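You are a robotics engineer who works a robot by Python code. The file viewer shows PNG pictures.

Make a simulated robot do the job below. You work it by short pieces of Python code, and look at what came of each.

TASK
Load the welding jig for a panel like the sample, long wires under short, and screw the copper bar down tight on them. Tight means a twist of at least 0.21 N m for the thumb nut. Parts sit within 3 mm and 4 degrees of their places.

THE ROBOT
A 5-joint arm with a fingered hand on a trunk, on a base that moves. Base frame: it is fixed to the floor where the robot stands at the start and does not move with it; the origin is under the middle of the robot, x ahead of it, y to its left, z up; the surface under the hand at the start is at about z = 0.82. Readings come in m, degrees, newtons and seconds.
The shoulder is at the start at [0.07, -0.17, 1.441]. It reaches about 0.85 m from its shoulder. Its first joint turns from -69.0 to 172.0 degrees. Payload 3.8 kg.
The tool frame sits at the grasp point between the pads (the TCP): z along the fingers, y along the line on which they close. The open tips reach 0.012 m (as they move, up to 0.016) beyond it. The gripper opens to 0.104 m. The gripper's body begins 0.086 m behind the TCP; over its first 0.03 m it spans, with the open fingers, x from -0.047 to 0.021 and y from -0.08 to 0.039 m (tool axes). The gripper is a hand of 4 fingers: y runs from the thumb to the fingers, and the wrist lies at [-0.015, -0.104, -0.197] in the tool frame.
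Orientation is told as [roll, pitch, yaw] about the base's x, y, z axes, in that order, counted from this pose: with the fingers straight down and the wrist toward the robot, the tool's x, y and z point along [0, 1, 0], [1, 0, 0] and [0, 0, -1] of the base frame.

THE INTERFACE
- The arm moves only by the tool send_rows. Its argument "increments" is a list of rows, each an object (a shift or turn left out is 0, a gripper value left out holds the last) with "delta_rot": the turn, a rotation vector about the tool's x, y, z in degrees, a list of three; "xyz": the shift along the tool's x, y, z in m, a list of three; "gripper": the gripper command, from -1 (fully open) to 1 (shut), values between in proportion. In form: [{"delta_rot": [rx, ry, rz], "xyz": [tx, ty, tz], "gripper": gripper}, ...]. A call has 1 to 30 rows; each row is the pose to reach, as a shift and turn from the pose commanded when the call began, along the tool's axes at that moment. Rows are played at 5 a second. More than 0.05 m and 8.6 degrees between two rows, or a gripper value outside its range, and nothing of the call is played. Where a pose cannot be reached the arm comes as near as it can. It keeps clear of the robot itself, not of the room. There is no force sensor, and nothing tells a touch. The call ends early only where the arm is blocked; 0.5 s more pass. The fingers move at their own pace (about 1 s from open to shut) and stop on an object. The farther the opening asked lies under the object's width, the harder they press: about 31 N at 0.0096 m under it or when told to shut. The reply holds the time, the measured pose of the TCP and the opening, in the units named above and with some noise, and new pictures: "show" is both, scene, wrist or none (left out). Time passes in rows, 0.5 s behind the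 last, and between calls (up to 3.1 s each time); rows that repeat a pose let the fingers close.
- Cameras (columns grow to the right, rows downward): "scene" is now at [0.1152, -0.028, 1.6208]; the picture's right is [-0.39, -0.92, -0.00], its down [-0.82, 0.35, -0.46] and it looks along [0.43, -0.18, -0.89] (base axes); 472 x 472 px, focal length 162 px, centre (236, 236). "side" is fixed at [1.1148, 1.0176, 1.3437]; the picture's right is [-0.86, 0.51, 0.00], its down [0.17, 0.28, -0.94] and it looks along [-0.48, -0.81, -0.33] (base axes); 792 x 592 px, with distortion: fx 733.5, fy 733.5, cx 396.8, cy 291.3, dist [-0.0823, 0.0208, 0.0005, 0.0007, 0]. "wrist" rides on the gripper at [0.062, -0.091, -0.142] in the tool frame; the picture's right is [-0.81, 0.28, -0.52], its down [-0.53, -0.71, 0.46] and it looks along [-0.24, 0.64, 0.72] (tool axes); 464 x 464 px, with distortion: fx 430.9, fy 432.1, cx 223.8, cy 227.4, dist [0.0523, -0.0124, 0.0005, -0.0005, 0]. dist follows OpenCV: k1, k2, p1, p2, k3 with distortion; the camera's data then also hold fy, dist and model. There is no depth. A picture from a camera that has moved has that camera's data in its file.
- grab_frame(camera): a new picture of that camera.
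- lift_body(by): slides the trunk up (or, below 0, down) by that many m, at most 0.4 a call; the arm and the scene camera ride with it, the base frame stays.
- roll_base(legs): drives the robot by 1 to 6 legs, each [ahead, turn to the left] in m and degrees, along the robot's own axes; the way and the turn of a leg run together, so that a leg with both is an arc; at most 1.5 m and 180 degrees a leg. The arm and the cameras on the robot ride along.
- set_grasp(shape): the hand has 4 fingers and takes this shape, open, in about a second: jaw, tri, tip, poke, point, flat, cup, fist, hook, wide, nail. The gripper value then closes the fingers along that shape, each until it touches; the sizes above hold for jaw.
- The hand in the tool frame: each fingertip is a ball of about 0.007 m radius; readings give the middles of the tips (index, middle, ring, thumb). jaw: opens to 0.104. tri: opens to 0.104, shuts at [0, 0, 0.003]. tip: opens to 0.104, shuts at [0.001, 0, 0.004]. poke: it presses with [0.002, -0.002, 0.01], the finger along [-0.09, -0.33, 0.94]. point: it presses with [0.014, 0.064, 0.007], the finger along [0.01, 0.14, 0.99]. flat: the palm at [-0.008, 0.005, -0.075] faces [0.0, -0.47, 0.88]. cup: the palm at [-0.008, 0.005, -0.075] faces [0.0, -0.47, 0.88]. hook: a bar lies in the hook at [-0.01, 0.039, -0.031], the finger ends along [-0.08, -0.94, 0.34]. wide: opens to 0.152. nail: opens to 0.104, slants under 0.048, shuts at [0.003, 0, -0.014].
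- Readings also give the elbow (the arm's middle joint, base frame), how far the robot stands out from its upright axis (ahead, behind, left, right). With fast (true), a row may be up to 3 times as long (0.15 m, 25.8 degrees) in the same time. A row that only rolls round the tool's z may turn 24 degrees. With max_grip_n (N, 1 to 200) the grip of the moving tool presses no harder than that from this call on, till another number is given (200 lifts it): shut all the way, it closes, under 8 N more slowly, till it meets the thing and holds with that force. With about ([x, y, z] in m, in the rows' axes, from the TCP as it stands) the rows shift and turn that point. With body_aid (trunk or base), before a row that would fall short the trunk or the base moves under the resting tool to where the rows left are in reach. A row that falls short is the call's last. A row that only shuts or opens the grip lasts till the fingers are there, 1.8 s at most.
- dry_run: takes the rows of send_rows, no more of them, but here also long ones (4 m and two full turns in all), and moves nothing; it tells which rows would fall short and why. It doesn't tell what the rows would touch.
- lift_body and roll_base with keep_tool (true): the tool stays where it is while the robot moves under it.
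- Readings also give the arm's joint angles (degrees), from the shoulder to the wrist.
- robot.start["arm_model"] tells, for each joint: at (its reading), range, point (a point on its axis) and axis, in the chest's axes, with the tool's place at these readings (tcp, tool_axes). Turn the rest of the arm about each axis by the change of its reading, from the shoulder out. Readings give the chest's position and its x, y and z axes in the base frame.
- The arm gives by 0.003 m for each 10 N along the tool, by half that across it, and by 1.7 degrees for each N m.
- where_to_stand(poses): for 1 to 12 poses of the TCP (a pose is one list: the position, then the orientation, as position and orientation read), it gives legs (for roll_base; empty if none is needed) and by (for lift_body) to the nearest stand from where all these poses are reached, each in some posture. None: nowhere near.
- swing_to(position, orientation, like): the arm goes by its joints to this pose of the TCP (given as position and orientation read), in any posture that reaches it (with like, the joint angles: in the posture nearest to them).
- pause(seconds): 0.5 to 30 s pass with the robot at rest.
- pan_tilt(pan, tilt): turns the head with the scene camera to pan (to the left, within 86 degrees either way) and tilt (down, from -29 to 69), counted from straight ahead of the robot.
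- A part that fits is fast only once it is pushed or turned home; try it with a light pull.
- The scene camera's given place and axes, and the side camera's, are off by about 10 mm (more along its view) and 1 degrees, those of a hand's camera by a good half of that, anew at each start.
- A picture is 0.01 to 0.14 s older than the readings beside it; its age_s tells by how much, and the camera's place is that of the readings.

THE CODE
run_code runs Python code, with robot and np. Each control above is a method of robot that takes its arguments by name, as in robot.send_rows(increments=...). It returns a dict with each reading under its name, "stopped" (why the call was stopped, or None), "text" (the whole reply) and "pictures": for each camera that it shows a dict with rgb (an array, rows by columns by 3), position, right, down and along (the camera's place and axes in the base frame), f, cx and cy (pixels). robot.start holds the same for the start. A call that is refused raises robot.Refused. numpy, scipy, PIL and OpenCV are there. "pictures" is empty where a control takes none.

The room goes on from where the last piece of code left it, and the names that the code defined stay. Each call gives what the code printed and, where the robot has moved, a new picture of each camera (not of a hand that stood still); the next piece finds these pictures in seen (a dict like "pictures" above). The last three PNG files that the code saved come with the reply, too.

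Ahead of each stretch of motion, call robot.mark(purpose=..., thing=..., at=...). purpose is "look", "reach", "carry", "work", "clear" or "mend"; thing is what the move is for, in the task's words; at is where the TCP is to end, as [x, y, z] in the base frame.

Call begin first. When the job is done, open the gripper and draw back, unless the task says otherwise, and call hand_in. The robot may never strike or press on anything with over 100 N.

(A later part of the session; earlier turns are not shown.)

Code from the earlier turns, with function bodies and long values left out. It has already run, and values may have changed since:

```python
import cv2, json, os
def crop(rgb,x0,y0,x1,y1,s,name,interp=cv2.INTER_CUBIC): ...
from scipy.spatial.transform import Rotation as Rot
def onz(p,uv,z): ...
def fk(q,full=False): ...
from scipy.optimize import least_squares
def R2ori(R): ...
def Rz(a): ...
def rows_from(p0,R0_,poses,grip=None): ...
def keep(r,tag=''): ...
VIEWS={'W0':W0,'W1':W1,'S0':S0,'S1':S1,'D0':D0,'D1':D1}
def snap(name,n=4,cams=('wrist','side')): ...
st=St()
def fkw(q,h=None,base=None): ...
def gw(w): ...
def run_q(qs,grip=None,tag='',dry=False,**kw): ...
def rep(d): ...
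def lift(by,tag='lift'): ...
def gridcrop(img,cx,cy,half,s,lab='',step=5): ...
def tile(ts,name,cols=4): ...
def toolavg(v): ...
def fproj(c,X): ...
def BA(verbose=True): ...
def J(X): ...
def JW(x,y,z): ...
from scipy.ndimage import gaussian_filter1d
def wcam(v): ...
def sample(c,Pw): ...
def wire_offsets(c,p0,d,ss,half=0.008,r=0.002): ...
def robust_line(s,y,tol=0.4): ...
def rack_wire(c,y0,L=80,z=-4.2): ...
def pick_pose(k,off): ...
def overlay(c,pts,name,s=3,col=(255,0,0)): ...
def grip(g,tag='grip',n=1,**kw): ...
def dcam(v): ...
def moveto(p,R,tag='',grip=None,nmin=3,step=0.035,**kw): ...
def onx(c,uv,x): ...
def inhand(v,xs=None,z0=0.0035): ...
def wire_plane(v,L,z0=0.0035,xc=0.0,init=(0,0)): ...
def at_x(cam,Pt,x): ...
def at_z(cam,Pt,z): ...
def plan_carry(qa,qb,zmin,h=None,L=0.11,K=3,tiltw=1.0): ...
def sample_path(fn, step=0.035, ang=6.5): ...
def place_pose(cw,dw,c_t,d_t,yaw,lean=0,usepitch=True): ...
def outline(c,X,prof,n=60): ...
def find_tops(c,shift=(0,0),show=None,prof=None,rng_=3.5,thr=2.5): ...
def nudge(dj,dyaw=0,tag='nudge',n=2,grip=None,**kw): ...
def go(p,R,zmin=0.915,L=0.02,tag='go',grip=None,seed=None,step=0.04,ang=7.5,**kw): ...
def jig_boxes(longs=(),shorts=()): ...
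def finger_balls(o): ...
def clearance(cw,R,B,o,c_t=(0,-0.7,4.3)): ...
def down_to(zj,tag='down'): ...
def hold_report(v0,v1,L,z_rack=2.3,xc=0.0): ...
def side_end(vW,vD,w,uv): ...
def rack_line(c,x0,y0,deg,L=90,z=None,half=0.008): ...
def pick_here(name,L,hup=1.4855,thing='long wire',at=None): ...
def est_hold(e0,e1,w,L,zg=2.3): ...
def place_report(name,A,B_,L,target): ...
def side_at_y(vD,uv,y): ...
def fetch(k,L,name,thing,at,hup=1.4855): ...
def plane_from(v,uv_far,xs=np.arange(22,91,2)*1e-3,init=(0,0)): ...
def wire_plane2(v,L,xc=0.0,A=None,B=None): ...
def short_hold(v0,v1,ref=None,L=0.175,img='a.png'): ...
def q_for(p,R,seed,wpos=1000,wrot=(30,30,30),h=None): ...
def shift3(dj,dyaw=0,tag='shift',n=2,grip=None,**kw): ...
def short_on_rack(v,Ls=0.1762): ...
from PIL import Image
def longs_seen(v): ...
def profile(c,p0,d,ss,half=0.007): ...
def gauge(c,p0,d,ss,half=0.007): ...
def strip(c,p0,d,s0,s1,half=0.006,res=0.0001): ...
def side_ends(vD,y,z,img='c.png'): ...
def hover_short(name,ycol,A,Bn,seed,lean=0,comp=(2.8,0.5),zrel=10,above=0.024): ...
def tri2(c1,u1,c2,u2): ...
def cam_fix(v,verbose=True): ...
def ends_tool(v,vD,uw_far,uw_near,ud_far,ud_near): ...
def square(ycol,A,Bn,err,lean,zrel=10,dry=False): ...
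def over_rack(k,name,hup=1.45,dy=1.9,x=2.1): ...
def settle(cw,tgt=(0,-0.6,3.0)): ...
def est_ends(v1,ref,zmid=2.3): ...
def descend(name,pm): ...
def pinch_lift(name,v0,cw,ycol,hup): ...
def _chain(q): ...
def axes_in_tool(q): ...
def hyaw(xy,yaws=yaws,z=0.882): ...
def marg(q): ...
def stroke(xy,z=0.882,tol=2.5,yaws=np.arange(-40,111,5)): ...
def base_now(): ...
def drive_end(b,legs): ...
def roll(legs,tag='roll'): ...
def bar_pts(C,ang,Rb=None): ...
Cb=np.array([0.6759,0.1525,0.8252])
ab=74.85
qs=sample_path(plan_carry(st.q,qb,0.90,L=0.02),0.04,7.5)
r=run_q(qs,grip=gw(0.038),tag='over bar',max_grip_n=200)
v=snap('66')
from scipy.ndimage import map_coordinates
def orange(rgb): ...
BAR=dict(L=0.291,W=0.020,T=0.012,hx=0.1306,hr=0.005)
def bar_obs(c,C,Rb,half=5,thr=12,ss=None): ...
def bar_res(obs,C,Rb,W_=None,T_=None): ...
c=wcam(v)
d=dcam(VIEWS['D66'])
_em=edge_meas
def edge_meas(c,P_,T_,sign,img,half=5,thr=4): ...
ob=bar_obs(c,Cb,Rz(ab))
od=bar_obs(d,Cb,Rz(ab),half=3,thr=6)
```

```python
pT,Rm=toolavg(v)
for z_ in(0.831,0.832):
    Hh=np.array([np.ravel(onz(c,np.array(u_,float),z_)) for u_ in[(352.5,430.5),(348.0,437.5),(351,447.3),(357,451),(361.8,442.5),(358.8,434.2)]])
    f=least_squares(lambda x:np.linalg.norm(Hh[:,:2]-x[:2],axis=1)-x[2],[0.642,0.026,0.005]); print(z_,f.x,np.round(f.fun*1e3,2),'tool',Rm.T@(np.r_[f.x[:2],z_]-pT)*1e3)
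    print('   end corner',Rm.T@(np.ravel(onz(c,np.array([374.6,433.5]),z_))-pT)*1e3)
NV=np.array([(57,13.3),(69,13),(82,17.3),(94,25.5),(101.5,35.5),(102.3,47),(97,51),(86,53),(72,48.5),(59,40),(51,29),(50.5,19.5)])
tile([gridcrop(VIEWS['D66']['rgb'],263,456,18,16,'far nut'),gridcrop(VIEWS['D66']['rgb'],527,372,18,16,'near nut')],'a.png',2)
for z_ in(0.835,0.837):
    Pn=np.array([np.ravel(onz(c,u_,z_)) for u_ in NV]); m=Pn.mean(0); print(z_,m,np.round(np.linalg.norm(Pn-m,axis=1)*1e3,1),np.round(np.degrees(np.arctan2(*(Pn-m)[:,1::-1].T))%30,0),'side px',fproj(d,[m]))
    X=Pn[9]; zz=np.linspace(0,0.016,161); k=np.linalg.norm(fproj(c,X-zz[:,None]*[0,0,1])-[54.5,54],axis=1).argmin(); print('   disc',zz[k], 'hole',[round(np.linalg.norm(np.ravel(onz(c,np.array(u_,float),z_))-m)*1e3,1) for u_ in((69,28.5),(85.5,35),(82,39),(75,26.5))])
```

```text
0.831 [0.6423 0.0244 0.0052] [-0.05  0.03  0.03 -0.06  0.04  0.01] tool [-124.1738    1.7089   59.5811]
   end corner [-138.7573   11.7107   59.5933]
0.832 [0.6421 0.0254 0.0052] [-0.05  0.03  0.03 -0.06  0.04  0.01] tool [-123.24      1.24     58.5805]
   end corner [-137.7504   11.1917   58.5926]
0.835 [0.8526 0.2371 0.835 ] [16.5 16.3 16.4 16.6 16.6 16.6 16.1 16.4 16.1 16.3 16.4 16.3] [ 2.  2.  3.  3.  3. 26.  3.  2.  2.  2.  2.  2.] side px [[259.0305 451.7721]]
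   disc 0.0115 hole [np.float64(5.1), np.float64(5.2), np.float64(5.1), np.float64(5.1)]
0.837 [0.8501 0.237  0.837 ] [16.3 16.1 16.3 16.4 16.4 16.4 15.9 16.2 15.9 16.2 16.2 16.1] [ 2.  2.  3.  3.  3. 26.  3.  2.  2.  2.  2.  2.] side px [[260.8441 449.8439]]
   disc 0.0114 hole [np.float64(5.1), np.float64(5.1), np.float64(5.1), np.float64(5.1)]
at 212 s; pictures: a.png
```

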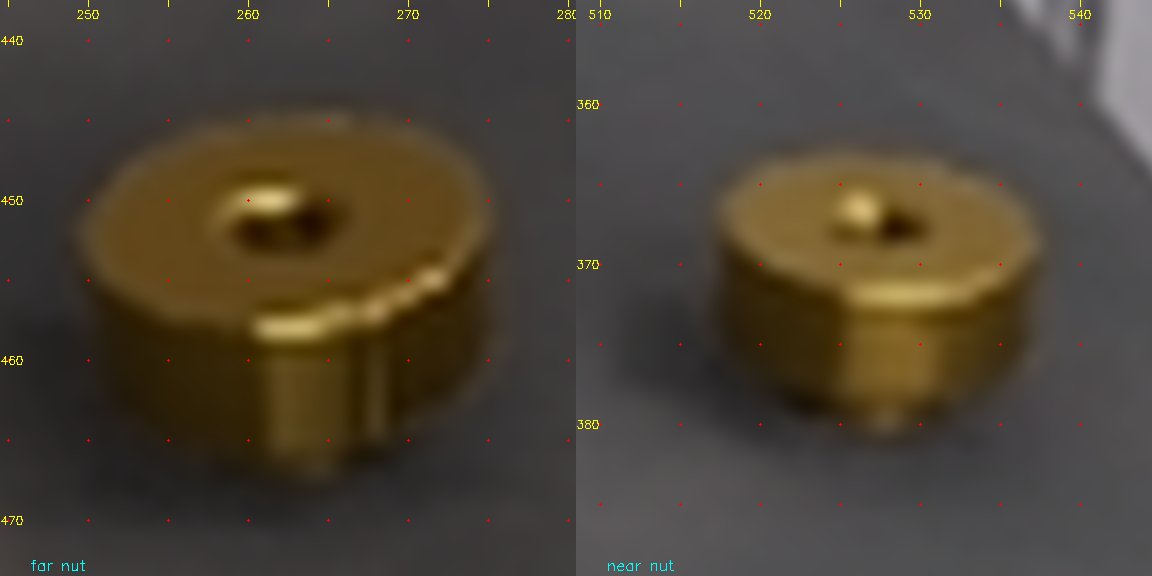

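```python
r=lift(-0.0590,'down'); v=snap('67'); pT,Rm=toolavg(v); print(pT,R2ori(Rm))
overlay(wcam(v),bar_pts(Cb,ab),'a.png',s=2.5)
crop(VIEWS['D67']['rgb'],300,350,400,430,10,'b.png',cv2.INTER_LANCZOS4)
```

```text
down | t 213.2 stopped None pos [0.6737, 0.1448, 0.833] ori [-0.1, 0.0, -15.0] w 0.0381 q [-0.4, 36.8, 0.0, 67.9, 0.0, -63.4, 84.6] base [0.0166, 0.0032, 67.8] chest [0.0178, 0.0042, 1.4104]
     meas-cmd mm [-0.1  0.   2.6] deg [-0.1   0.03  0.15] dq [ 0.32 -0.02 -0.31  0.1  -0.32] dh 0.0014 travel [-0.861, 0.079]
[0.6734 0.1445 0.8322] [ -0.0557   0.046  -15.0286]
at 213 s; pictures: scene, wrist, side, a.png, b.png
```

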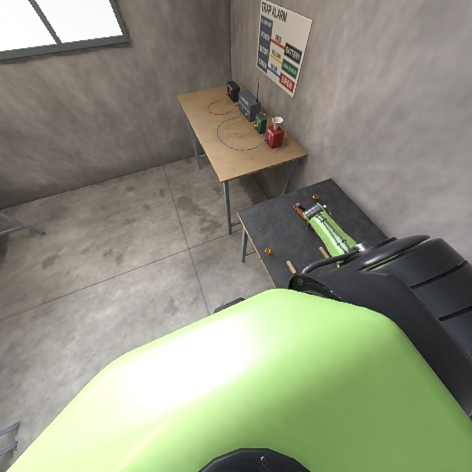

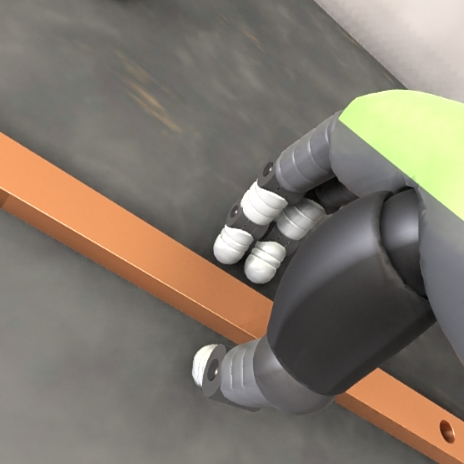

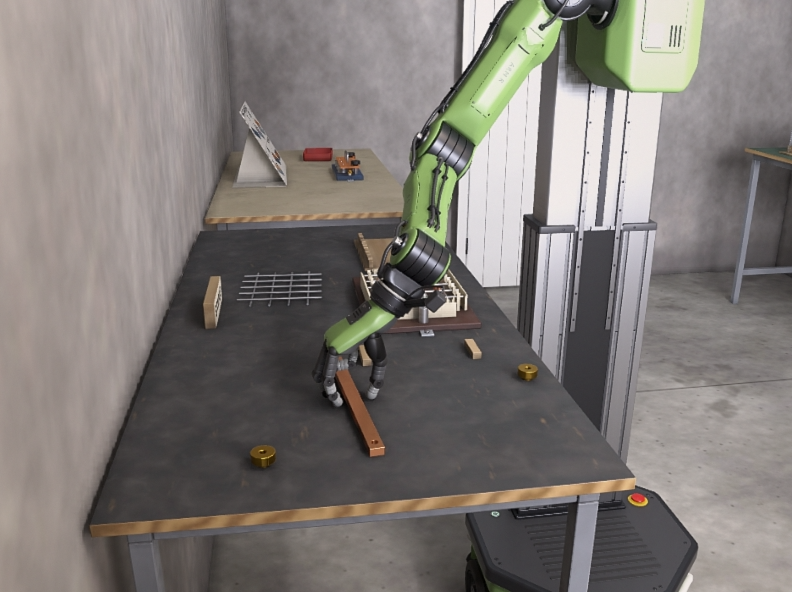

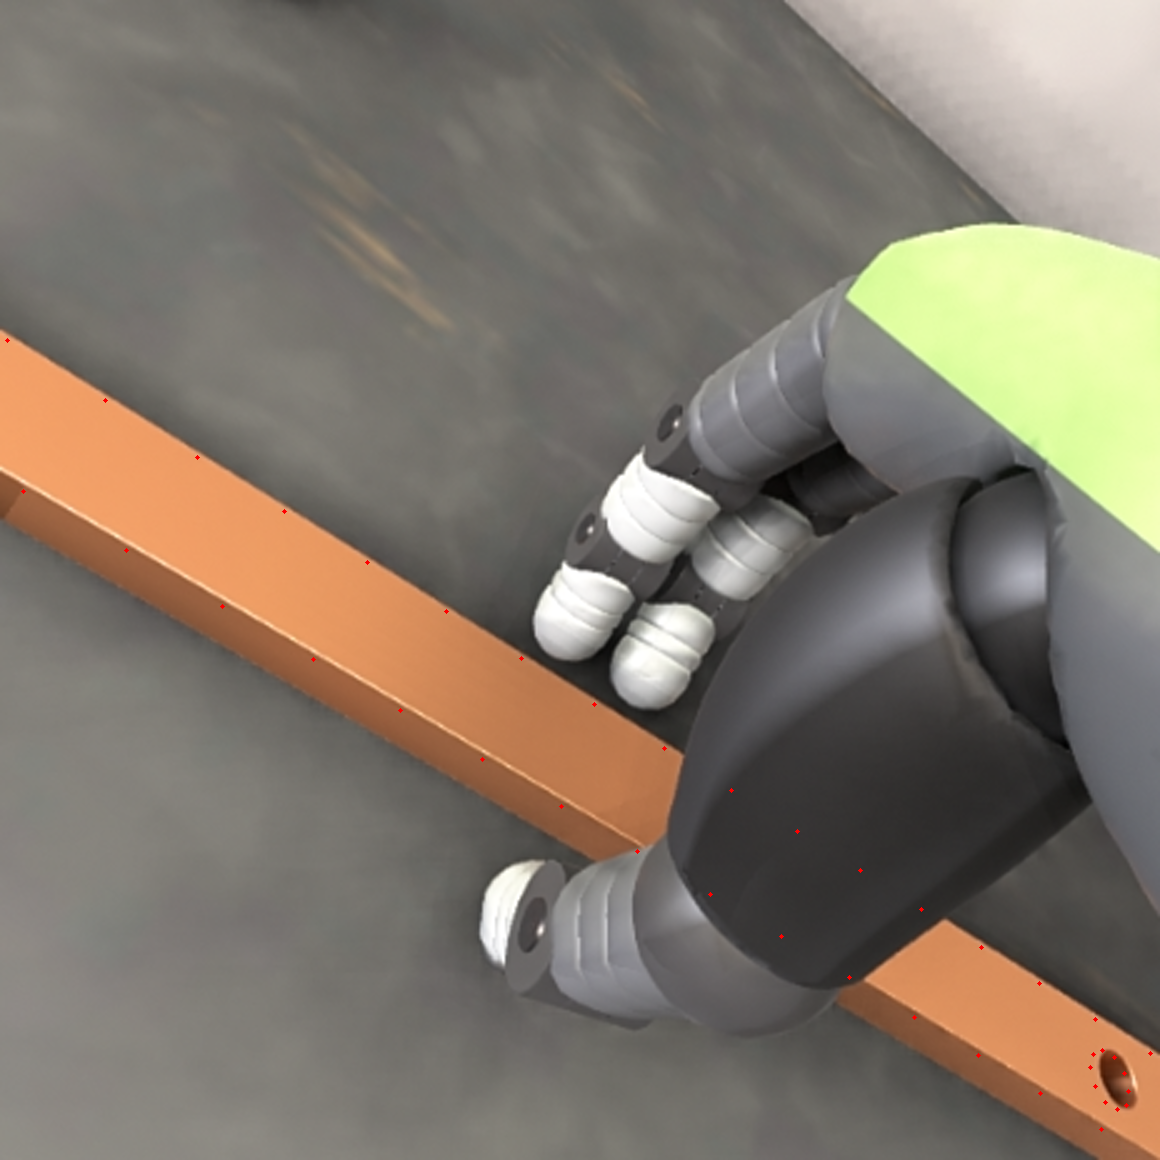

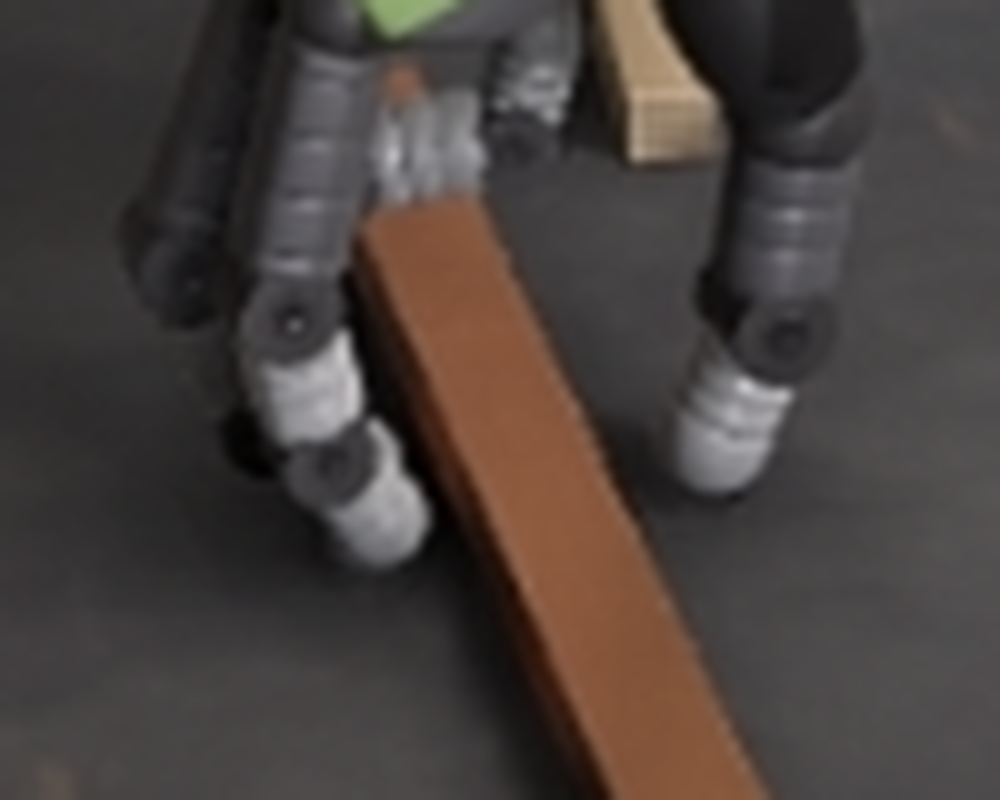

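```python
BAR.update(L=0.2904,hr=0.0052)
def hole_obs(c,C,Rb,sg=-1,half=5,thr=5):
    img=c['rgb'].astype(float).sum(-1)/3; Hc=C+Rb@np.array([sg*BAR['hx'],0,BAR['T']/2]); th=np.linspace(0,2*np.pi,24,endpoint=False)
    rad=np.c_[np.cos(th),np.sin(th),0*th]@Rb.T; tan=np.c_[-np.sin(th),np.cos(th),0*th]@Rb.T; toc=c['position']-Hc; toc=toc/np.linalg.norm(toc)
    k=rad@toc>-0.05    # the rim on the camera's side is a true silhouette
    return [(c,Rb.T@(P1-C),u,n,g) for P1,u,n,g in edge_meas(c,Hc+BAR['hr']*rad[k],tan[k],rad[k],img,half,thr)]
def fit_bar(cams,C,Rb,prior=(3,3,3,0.5,2,2),iters=3,side=None,verbose=True):
    C0,R0b=C.copy(),Rb.copy(); x=np.zeros(6); pose=lambda x:(C0+R0b@x[:3]*1e-3,R0b@Rot.from_rotvec(np.radians(x[3:])).as_matrix())
    for it in range(iters):
        C,Rb=pose(x); hf=[8,4,3][min(it,2)]; eo=[o for c in cams for o in bar_obs(c,C,Rb,half=hf)]; ho=[o for c in cams for o in hole_obs(c,C,Rb,half=min(hf,5))]
        so=[o for o in bar_obs(side,C,Rb,half=2.5,thr=6) if o[1][2]==1] if side is not None else []
        def f(x):
            C,Rb=pose(x); return np.r_[bar_res(eo,C,Rb)/0.3,[(fproj(c,[C+Rb@P1])[0]-u)@n/0.3 for c,P1,u,n,g in ho],bar_res(so,C,Rb)/0.4,x/np.array(prior)]
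        s=least_squares(f,x,loss='soft_l1'); x=s.x
    if verbose: print('  fit',x.round(2),'n',len(eo),len(ho),len(so),'rms px',round(float(np.sqrt(np.median(s.fun**2))*0.3),2),'sd',np.sqrt(np.diag(np.linalg.inv(s.jac.T@s.jac))).round(2))
    return pose(x)
C1,R1=fit_bar([wcam(v)],Cb,Rz(ab),prior=(3,3,3,0.2,0.2,1)); print(C1,'in tool',Rm.T@(C1-pT)*1e3,np.degrees(Rot.from_matrix(Rm.T@R1@np.diag([1,-1,-1])).as_rotvec()))
C2,R2=fit_bar([wcam(v),wcam(VIEWS['W66'])],Cb,Rz(ab),prior=(3,3,3,0.2,0.2,1)); print(C2,'in tool',Rm.T@(C2-pT)*1e3)
overlay(wcam(v),bar_pts(C1,0,R1),'a.png',s=2.5)
```

```text
fit [-3.77 -1.81 -1.09  0.1   0.1  -0.03] n 71 13 0 rms px 0.02 sd [0.43 0.12 0.19 0.22 0.13 0.08]
[0.6767 0.1484 0.8241] in tool [4.6371 2.1663 8.0732] [ 0.0578 -0.0418  0.1547]
  fit [-0.82 -0.47  0.83  0.06  0.21 -0.06] n 134 26 0 rms px 0.29 sd [0.25 0.07 0.12 0.2  0.09 0.05]
[0.6761 0.1516 0.826 ] in tool [7.5839 0.8316 6.1603]
at 213 s; pictures: a.png
```

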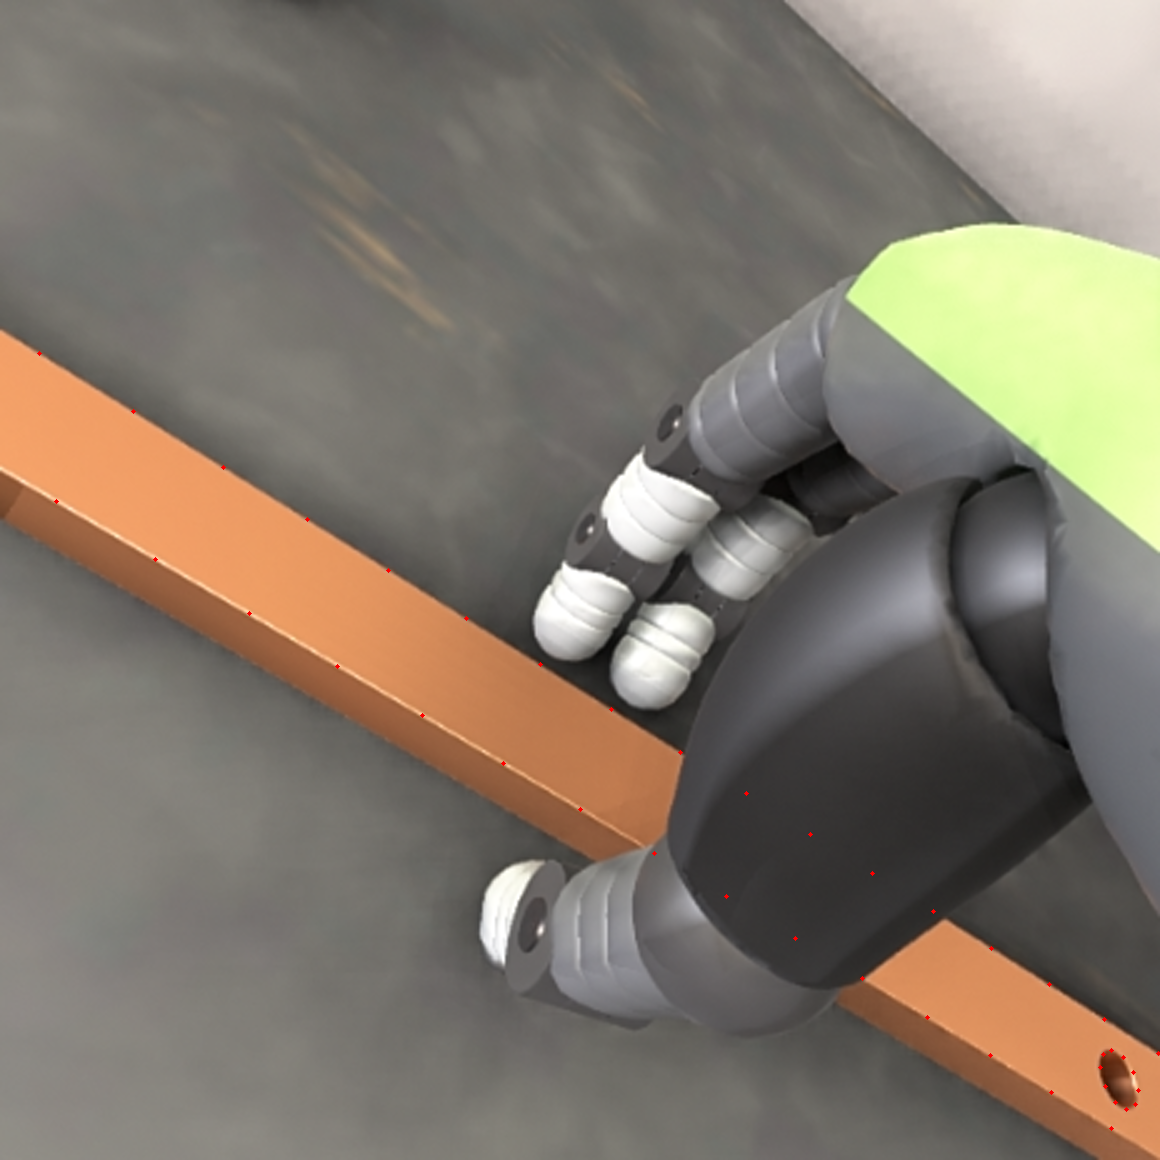

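```python
BAR.update(W=0.01977,T=0.01186)
p,R=fkw(st.q); qa=q_for(p+R@np.array([0,0.0008,0.0008]),R,st.q,wrot=(15,30,30))
pc,Rc=fk(st.q); rows=rows_from(pc,Rc,[fk(qa)],None); rows.append(dict(rows[0],gripper=1.0))
r=robot.send_rows(increments=rows,max_grip_n=30); st.q=qa; d_=keep(r,'grip'); rep(d_); print(r['fingertips'])
v=snap('68'); pT,Rm=toolavg(v)
def tool_pose(C,Rb,v):
    pT,Rm=toolavg(v); ct=Rm.T@(C-pT); Rt=Rm.T@Rb; print('  bar in tool',ct*1e3,'rot',np.degrees(Rot.from_matrix(Rt@np.diag([1,-1,-1])).as_rotvec()).round(2)); return ct,Rt
C3,R3=fit_bar([wcam(v)],C2,R2,prior=(1,2,1,0.5,0.2,2),side=dcam(VIEWS['D68'])); bt,Rt=tool_pose(C3,R3,v)
overlay(wcam(v),bar_pts(C3,0,R3),'a.png',s=2)
```

```text
grip | t 214.3 stopped None pos [0.6749, 0.1446, 0.8322] ori [0.0, 0.0, -15.0] w 0.0201 q [-0.3, 36.8, 0.0, 67.8, 0.0, -63.2, 84.6] base [0.0166, 0.0032, 67.8] chest [0.0178, 0.0039, 1.4104]
     meas-cmd mm [0.3 0.  2.6] deg [-0.01 -0.02  0.15] dq [ 0.26  0.01 -0.02  0.03 -0.22] dh 0.0014 travel [-0.861, 0.079]
[[0.0085, 0.0165, 0.0042], [-0.0082, 0.0157, 0.0045], [-0.0249, -0.0064, -0.0566], [-0.0004, -0.018, 0.0033]]
  fit [-0.76  0.27 -0.61  0.3  -0.16  0.06] n 68 12 51 rms px 0.07 sd [0.24 0.05 0.09 0.41 0.06 0.04]
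  bar in tool [ 6.4441 -0.3504  6.7155] rot [ 0.38 -0.13  0.14]
at 214 s; pictures: scene, wrist, side, a.png
```

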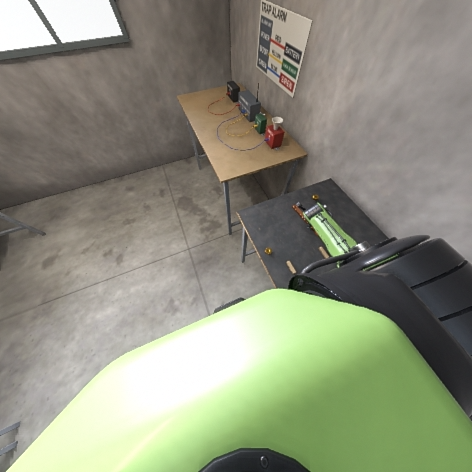

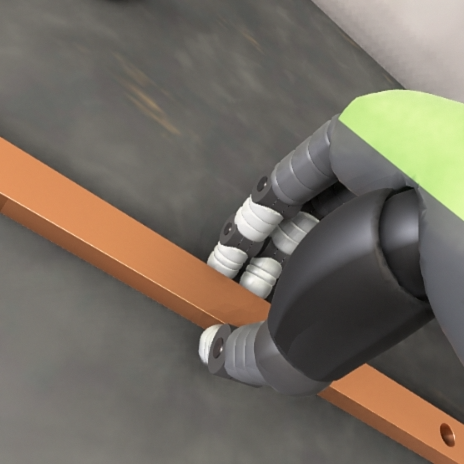

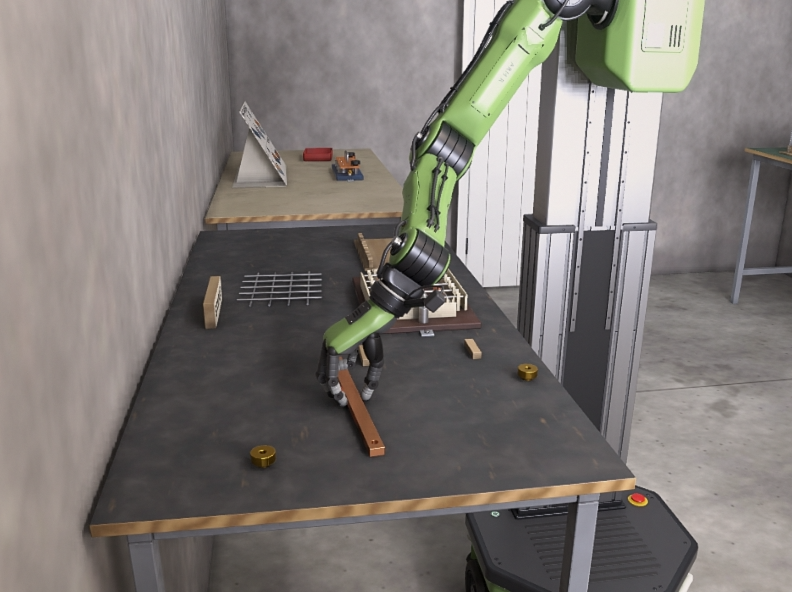

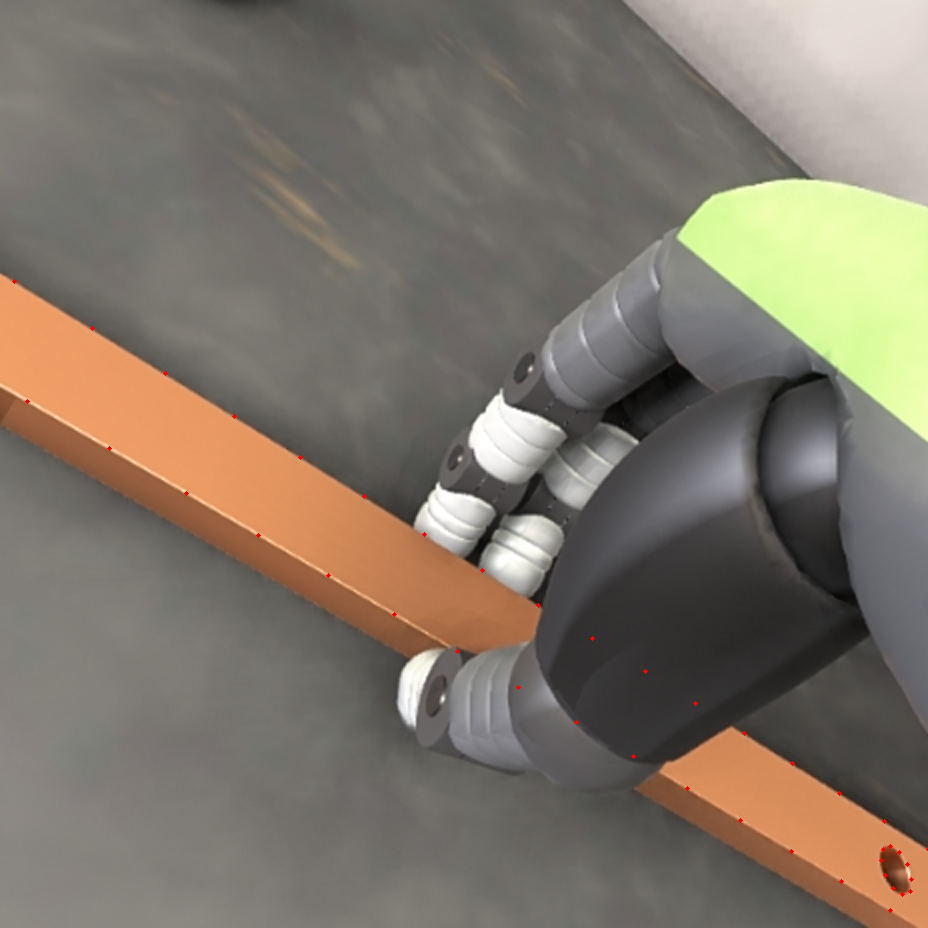

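```python
robot.mark(purpose='carry',thing='copper bar',at=JW(0,-6.5,21).tolist())
r=lift(0.025,'lift'); print(r['fingertips'])
def bar_now(name,bt,Rt,prior=(1,1.5,2,2,3,2),cam=None):
    v=snap(name); pT,Rm=toolavg(v); c=wcam(v)
    C,Rb=fit_bar([c],pT+Rm@bt,Rm@Rt,prior=prior); bt,Rt=tool_pose(C,Rb,v)
    overlay(c,bar_pts(C,0,Rb),'a.png',s=2); return v,C,Rb,bt,Rt
v,C4,R4,bt,Rt=bar_now('69',bt,Rt)
d=dcam(VIEWS['D69']); dd=dict(d); 
im=cv2.resize(d['rgb'][330:460,310:410],None,fx=8,fy=8,interpolation=cv2.INTER_LANCZOS4)
for u_ in fproj(d,bar_pts(C4,0,R4)): cv2.circle(im,(int((u_[0]-310+.5)*8),int((u_[1]-330+.5)*8)),2,(0,255,0),-1)
Image.fromarray(im).save('b.png')
```

```text
lift | t 215.4 stopped None pos [0.675, 0.1432, 0.8549] ori [-0.2, -0.2, -15.0] w 0.0119 q [-0.7, 37.0, 0.0, 68.7, 0.0, -64.0, 84.8] base [0.0166, 0.0032, 67.8] chest [0.0195, 0.0061, 1.4327]
     meas-cmd mm [ 0.4 -1.4  0.3] deg [-0.25 -0.16  0.15] dq [-0.14  0.21  0.88 -0.77 -0.02] dh -0.0013 travel [-0.886, 0.054]
[[0.0131, 0.0132, 0.0037], [-0.0085, 0.0136, 0.0036], [-0.0248, -0.0076, -0.0621], [0.0037, -0.015, 0.0026]]
  fit [-0.04 -0.16 -1.76  0.07  6.36 -5.62] n 64 0 0 rms px 0.02 sd [1.   0.18 0.29 2.   0.2  0.16]
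  bar in tool [ 6.3957 -0.2008  8.4793] rot [ 0.45 -6.51  5.74]
at 215 s; pictures: scene, wrist, side, a.png, b.png
```

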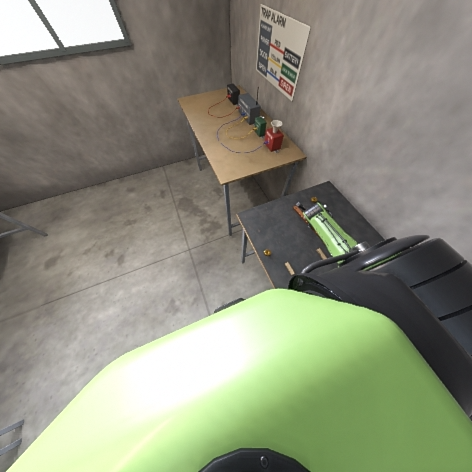

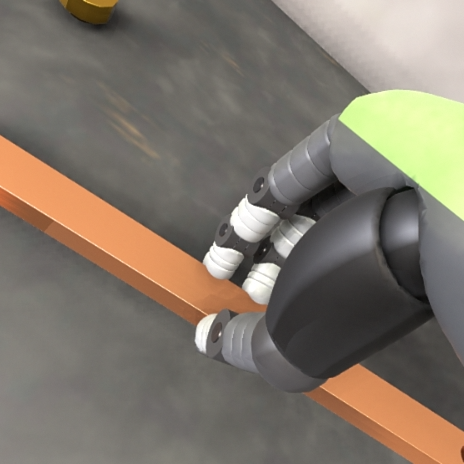

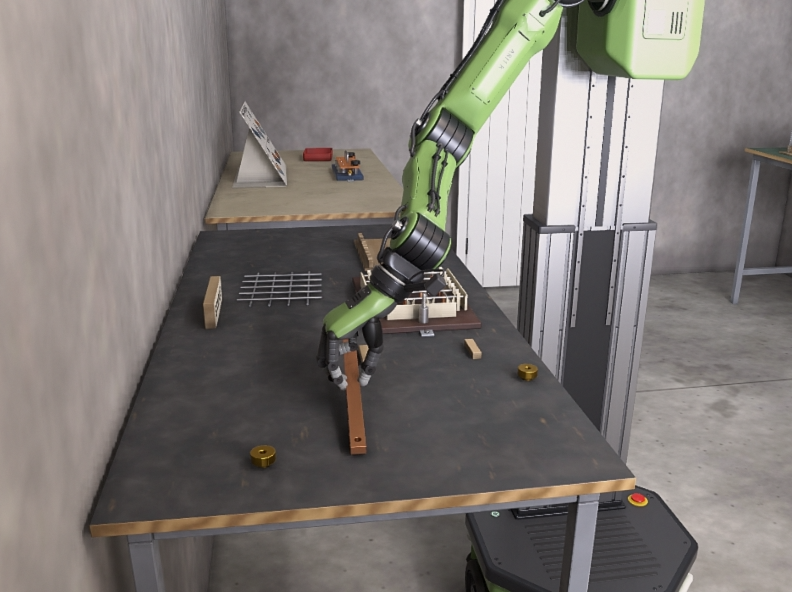

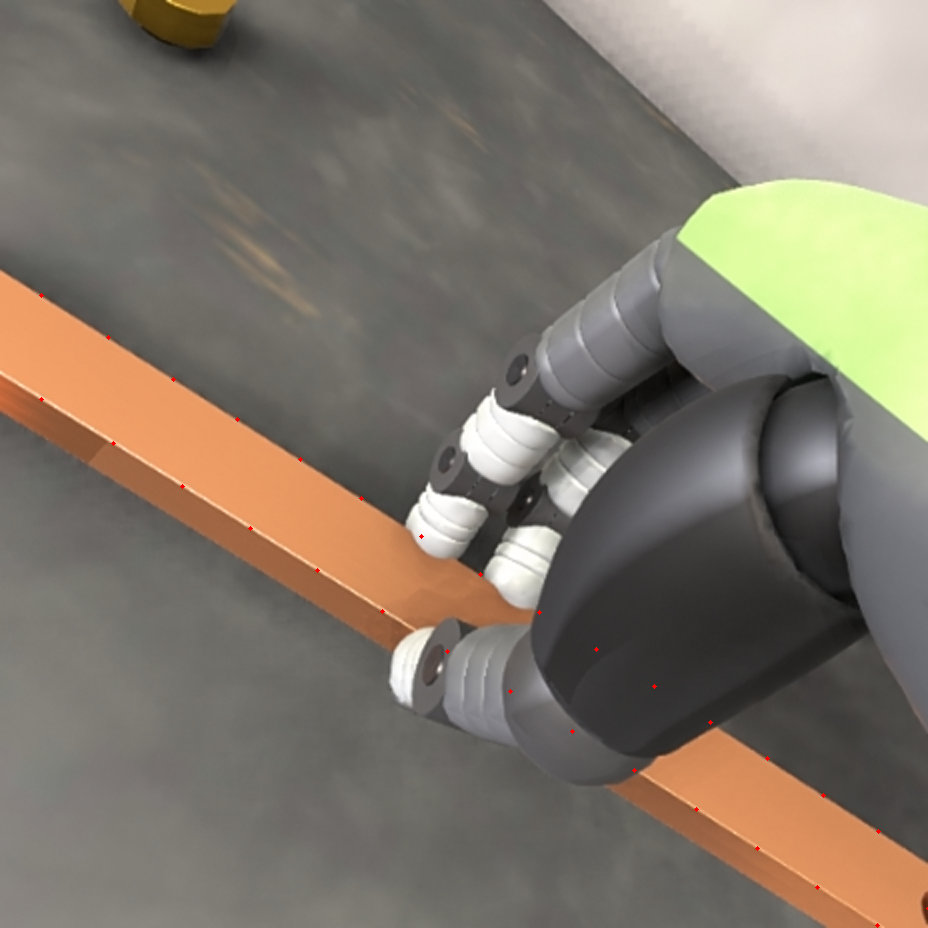

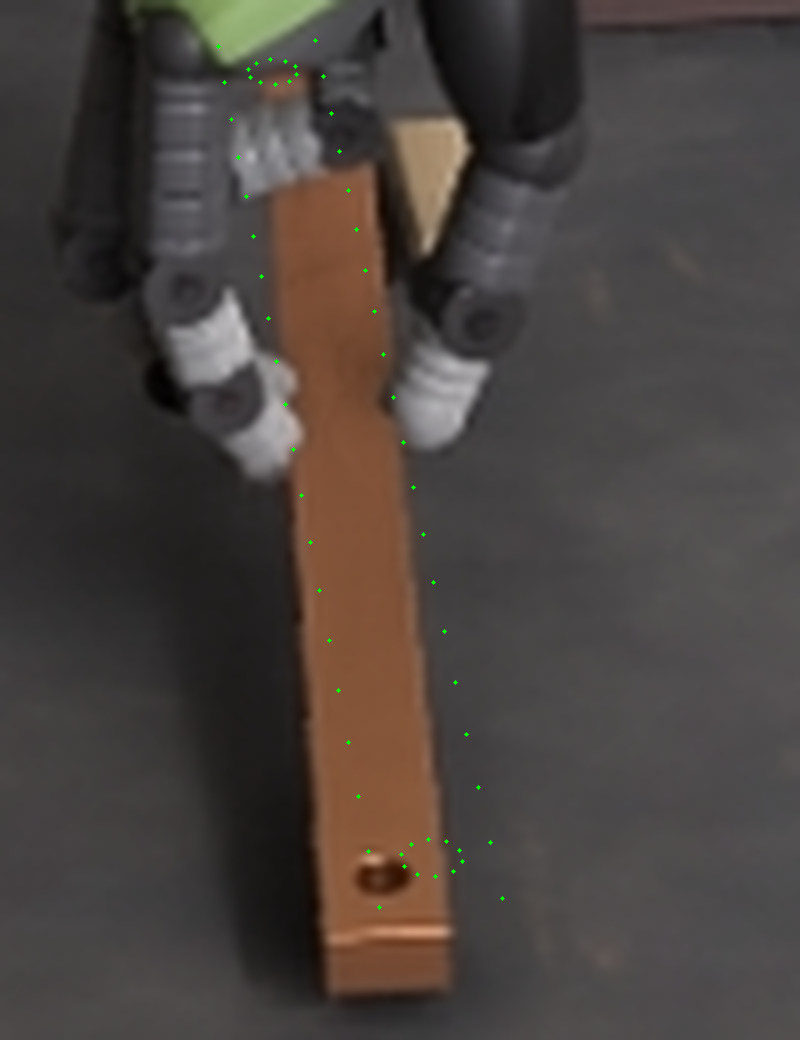

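```python
def bar_fit2(v,vD,C,Rb,pts,prior=(5,5,5,5,5,5),iters=3):
    """wrist edges + picked points (camera, point on the bar, pixel)"""
    c=wcam(v); d=dcam(vD); C0,R0b=C.copy(),Rb.copy(); x=np.zeros(6); pose=lambda x:(C0+R0b@x[:3]*1e-3,R0b@Rot.from_rotvec(np.radians(x[3:])).as_matrix())
    for it in range(iters):
        C,Rb=pose(x); eo=bar_obs(c,C,Rb,half=5)
        def f(x):
            C,Rb=pose(x); return np.r_[bar_res(eo,C,Rb)/1.0,np.ravel([(fproj(d if k=='D' else c,[C+Rb@np.array(P1)])[0]-u)/0.3 for k,P1,u in pts]),x/np.array(prior)]
        s=least_squares(f,x,loss='soft_l1'); x=s.x
    print('  fit',x.round(2),np.round(s.fun[len(eo):-6]*0.3,1)); return pose(x)
sp=lambda a,b:(310+a/8-.5,330+b/8-.5)
pts=[('D',(0.1306,0,0.006),sp(383,875)),('D',(0.1452,-0.01,0.006),sp(326,938)),('D',(0.1452,0.01,0.006),sp(452,930)),('D',(0.1452,-0.01,-0.006),sp(328,996)),('D',(0.1452,0.01,-0.006),sp(450,990)),('W',(-0.1306+0.005,0,0.006),(461,451))]
C5,R5=bar_fit2(v,VIEWS['D69'],C4,R4,pts); tool_pose(C5,R5,v); print(C5,'ends',J(C5+R5@[0.1452,0,-0.006]),J(C5+R5@[-0.1452,0,-0.006]))
overlay(wcam(v),bar_pts(C5,0,R5),'a.png',s=2)
print(robot.grab_frame(camera='wrist').keys())
```

```text
fit [-7.15 -5.75 -8.65  0.14  0.22 -0.35] [ 0.5  0.6  1.2  0.2  0.8  0.   1.   0.3  1.  -0.1  0.   2.1]
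  bar in tool [-2.221   4.6886 16.2728] rot [ 0.58 -6.72  6.1 ]
[0.6782 0.1408 0.8387] ends [[162.8476 541.153  -36.1737]] [[164.6872 252.8501  -1.386 ]]
dict_keys(['stopped', 'text', 'taken', 'pictures'])
at 215 s; pictures: a.png
```

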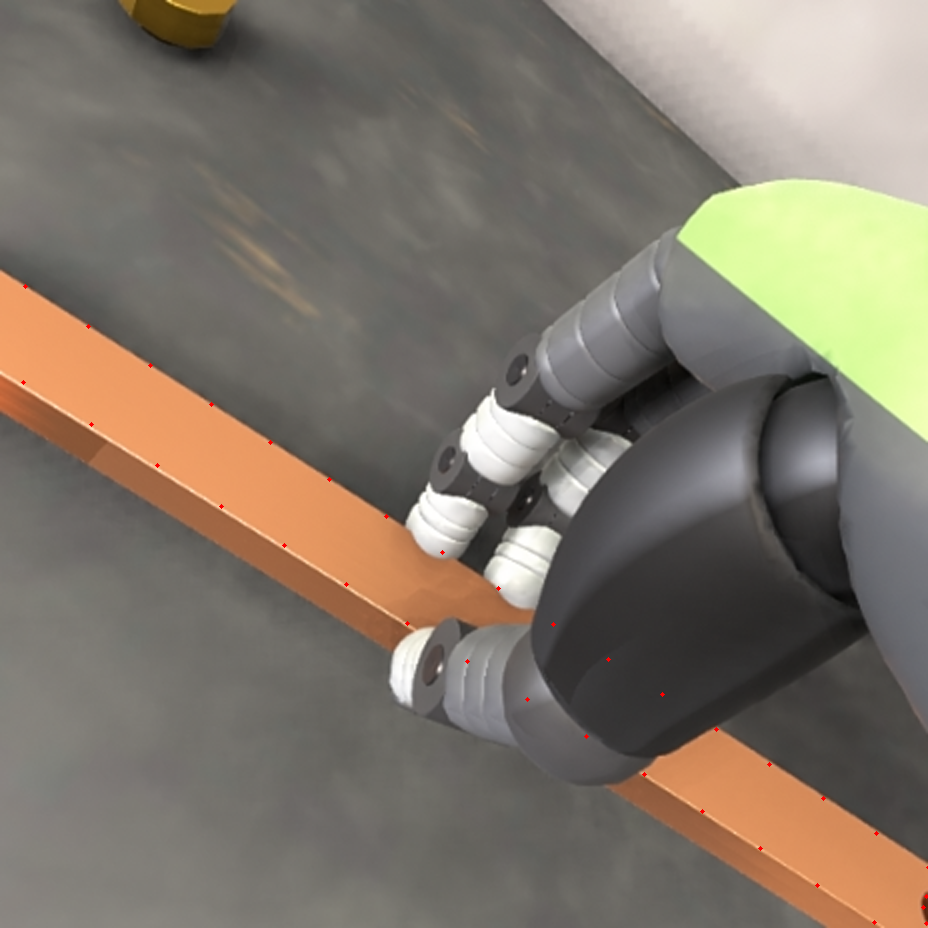

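```python
robot.mark(purpose='mend',thing='copper bar',at=[0.675,0.144,0.838])
r=lift(-0.016,'lay back'); print(r['fingertips'])
v=snap('70'); crop(VIEWS['D70']['rgb'],310,340,410,470,8,'b.png',cv2.INTER_LANCZOS4)
```

```text
lay back | t 216.3 stopped None pos [0.6735, 0.1442, 0.8402] ori [0.1, 0.0, -15.0] w 0.0114 q [-0.6, 36.8, 0.0, 67.9, 0.0, -63.1, 84.8] base [0.0166, 0.0032, 67.8] chest [0.0183, 0.0038, 1.419]
     meas-cmd mm [-1.1 -0.4  1.6] deg [ 0.09 -0.04  0.15] dq [-0.04  0.01  0.08  0.13 -0.02] dh 0.001 travel [-0.87, 0.07]
[[0.0103, 0.0139, 0.0045], [-0.0076, 0.0138, 0.0036], [-0.0251, -0.0044, -0.066], [0.0004, -0.0156, 0.0017]]
at 216 s; pictures: scene, wrist, side, b.png
```

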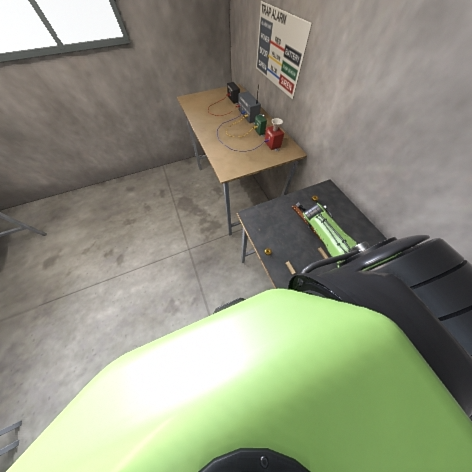

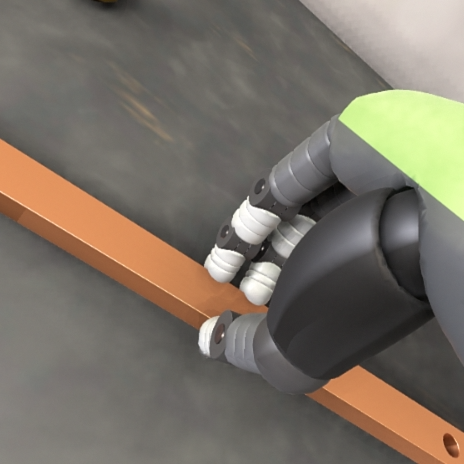

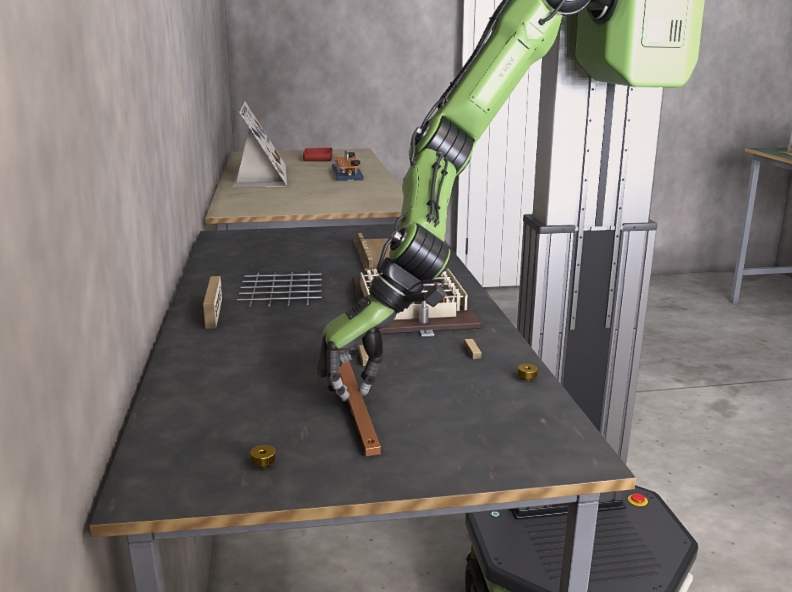

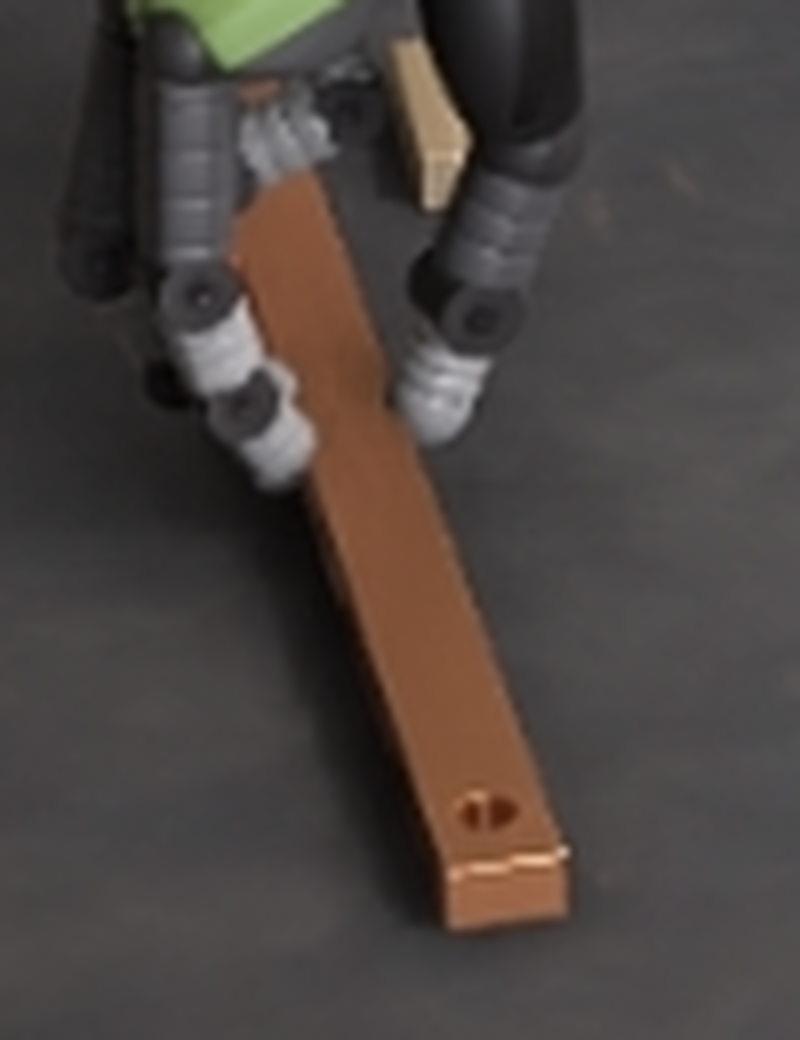

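```python
sp=lambda a,b:(310+a/8-.5,340+b/8-.5)
pts=[('D',(0.1306,0,0.006),sp(488,811)),('D',(0.1452,-0.01,0.006),sp(445,875)),('D',(0.1452,0.01,0.006),sp(570,852)),('D',(0.1452,-0.01,-0.006),sp(447,932)),('D',(0.1452,0.01,-0.006),sp(568,915)),('W',(-0.1306,0,0.006),(451.5,445.5))]
C6,R6=bar_fit2(v,VIEWS['D70'],C3,R3,pts); C6,R6=bar_fit2(v,VIEWS['D70'],C6,R6,pts); tool_pose(C6,R6,v); print(C6,'ends',J(C6+R6@[0.1452,0,-0.006]),J(C6+R6@[-0.1452,0,-0.006]))
C7,R7=fit_bar([wcam(v)],C6,R6,side=dcam(VIEWS['D70'])); tool_pose(C7,R7,v); print(C7,'ends',J(C7+R7@[0.1452,0,-0.006]),J(C7+R7@[-0.1452,0,-0.006]))
```

```text
fit [ 2.38  1.74  6.55  1.7   2.51 -2.64] [-0.   0.  -0.2 -0.7 -0.6  0.1 -0.1 -0.  -0.1 -0.  -0.  -0.2]
  fit [ 0.05  0.02  0.04  0.13  0.01 -0.01] [-0.   0.  -0.2 -0.7 -0.6  0.1 -0.1 -0.  -0.  -0.  -0.  -0.2]
  bar in tool [10.3229 -1.5169  7.8141] rot [ 2.16 -2.67  2.79]
[0.6747 0.1537 0.832 ] ends [[146.1447 552.9427 -32.1614]] [[164.9585 263.458  -18.8635]]
  fit [-2.9  -0.88 -1.19  0.87 -0.53  0.37] n 64 13 50 rms px 0.06 sd [0.26 0.07 0.11 0.51 0.07 0.05]
  bar in tool [ 7.3339 -0.827   8.8948] rot [ 3.03 -2.12  2.44]
[0.6745 0.1507 0.8309] ends [[146.1809 550.0972 -31.8691]] [[166.7736 260.6202 -21.3247]]
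at 216 s; pictures: none, as the robot has not moved
```

```python
r=lift(-0.0052,'lay flat'); r=grip(gw(0.030),'open')
v=snap('71'); C8,R8=fit_bar([wcam(v)],np.r_[C7[:2],0.8257],Rz(ab-1),prior=(3,3,1,0.05,0.05,2),side=dcam(VIEWS['D71'])); bt,Rt=tool_pose(C8,R8,v); print(C8,np.degrees(np.arctan2(R8[1,0],R8[0,0])),toolavg(v)[0])
overlay(wcam(v),bar_pts(C8,0,R8),'a.png',s=2)
```

```text
lay flat | t 217.1 stopped None pos [0.674, 0.1426, 0.835] ori [0.0, -0.1, -15.1] w 0.0115 q [-0.7, 36.9, 0.0, 68.2, 0.0, -63.4, 84.9] base [0.0166, 0.0032, 67.8] chest [0.0204, 0.0045, 1.4133]
     meas-cmd mm [-0.6 -2.   1.6] deg [-0.03 -0.12  0.05] dq [-0.14  0.11  0.38 -0.17  0.08] dh 0.0005 travel [-0.865, 0.075]
open | t 218.5 stopped None pos [0.6733, 0.1449, 0.8345] ori [0.0, 0.1, -15.0] w 0.0311 q [-0.4, 36.8, 0.0, 68.1, 0.0, -63.5, 84.7] base [0.0166, 0.0032, 67.8] chest [0.0195, 0.0048, 1.4125]
     meas-cmd mm [-1.3  0.3  1.1] deg [0.02 0.08 0.15] dq [ 0.16  0.01  0.28 -0.27 -0.12] dh -0.0003 travel [-0.865, 0.075]
     tips [0.0087, 0.0228, 0.0038] [-0.0005, -0.0234, 0.0035]
  fit [ 2.42  0.2   0.74  0.   -0.03  0.33] n 67 13 50 rms px 0.11 sd [0.2  0.06 0.09 0.05 0.05 0.03]
  bar in tool [ 8.1171 -0.9116  8.167 ] rot [-0.04  0.03  0.83]
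[0.675  0.153  0.8264] 74.18144015745457 [0.6738 0.145  0.8346]
at 219 s; pictures: scene, wrist, side, a.png
```

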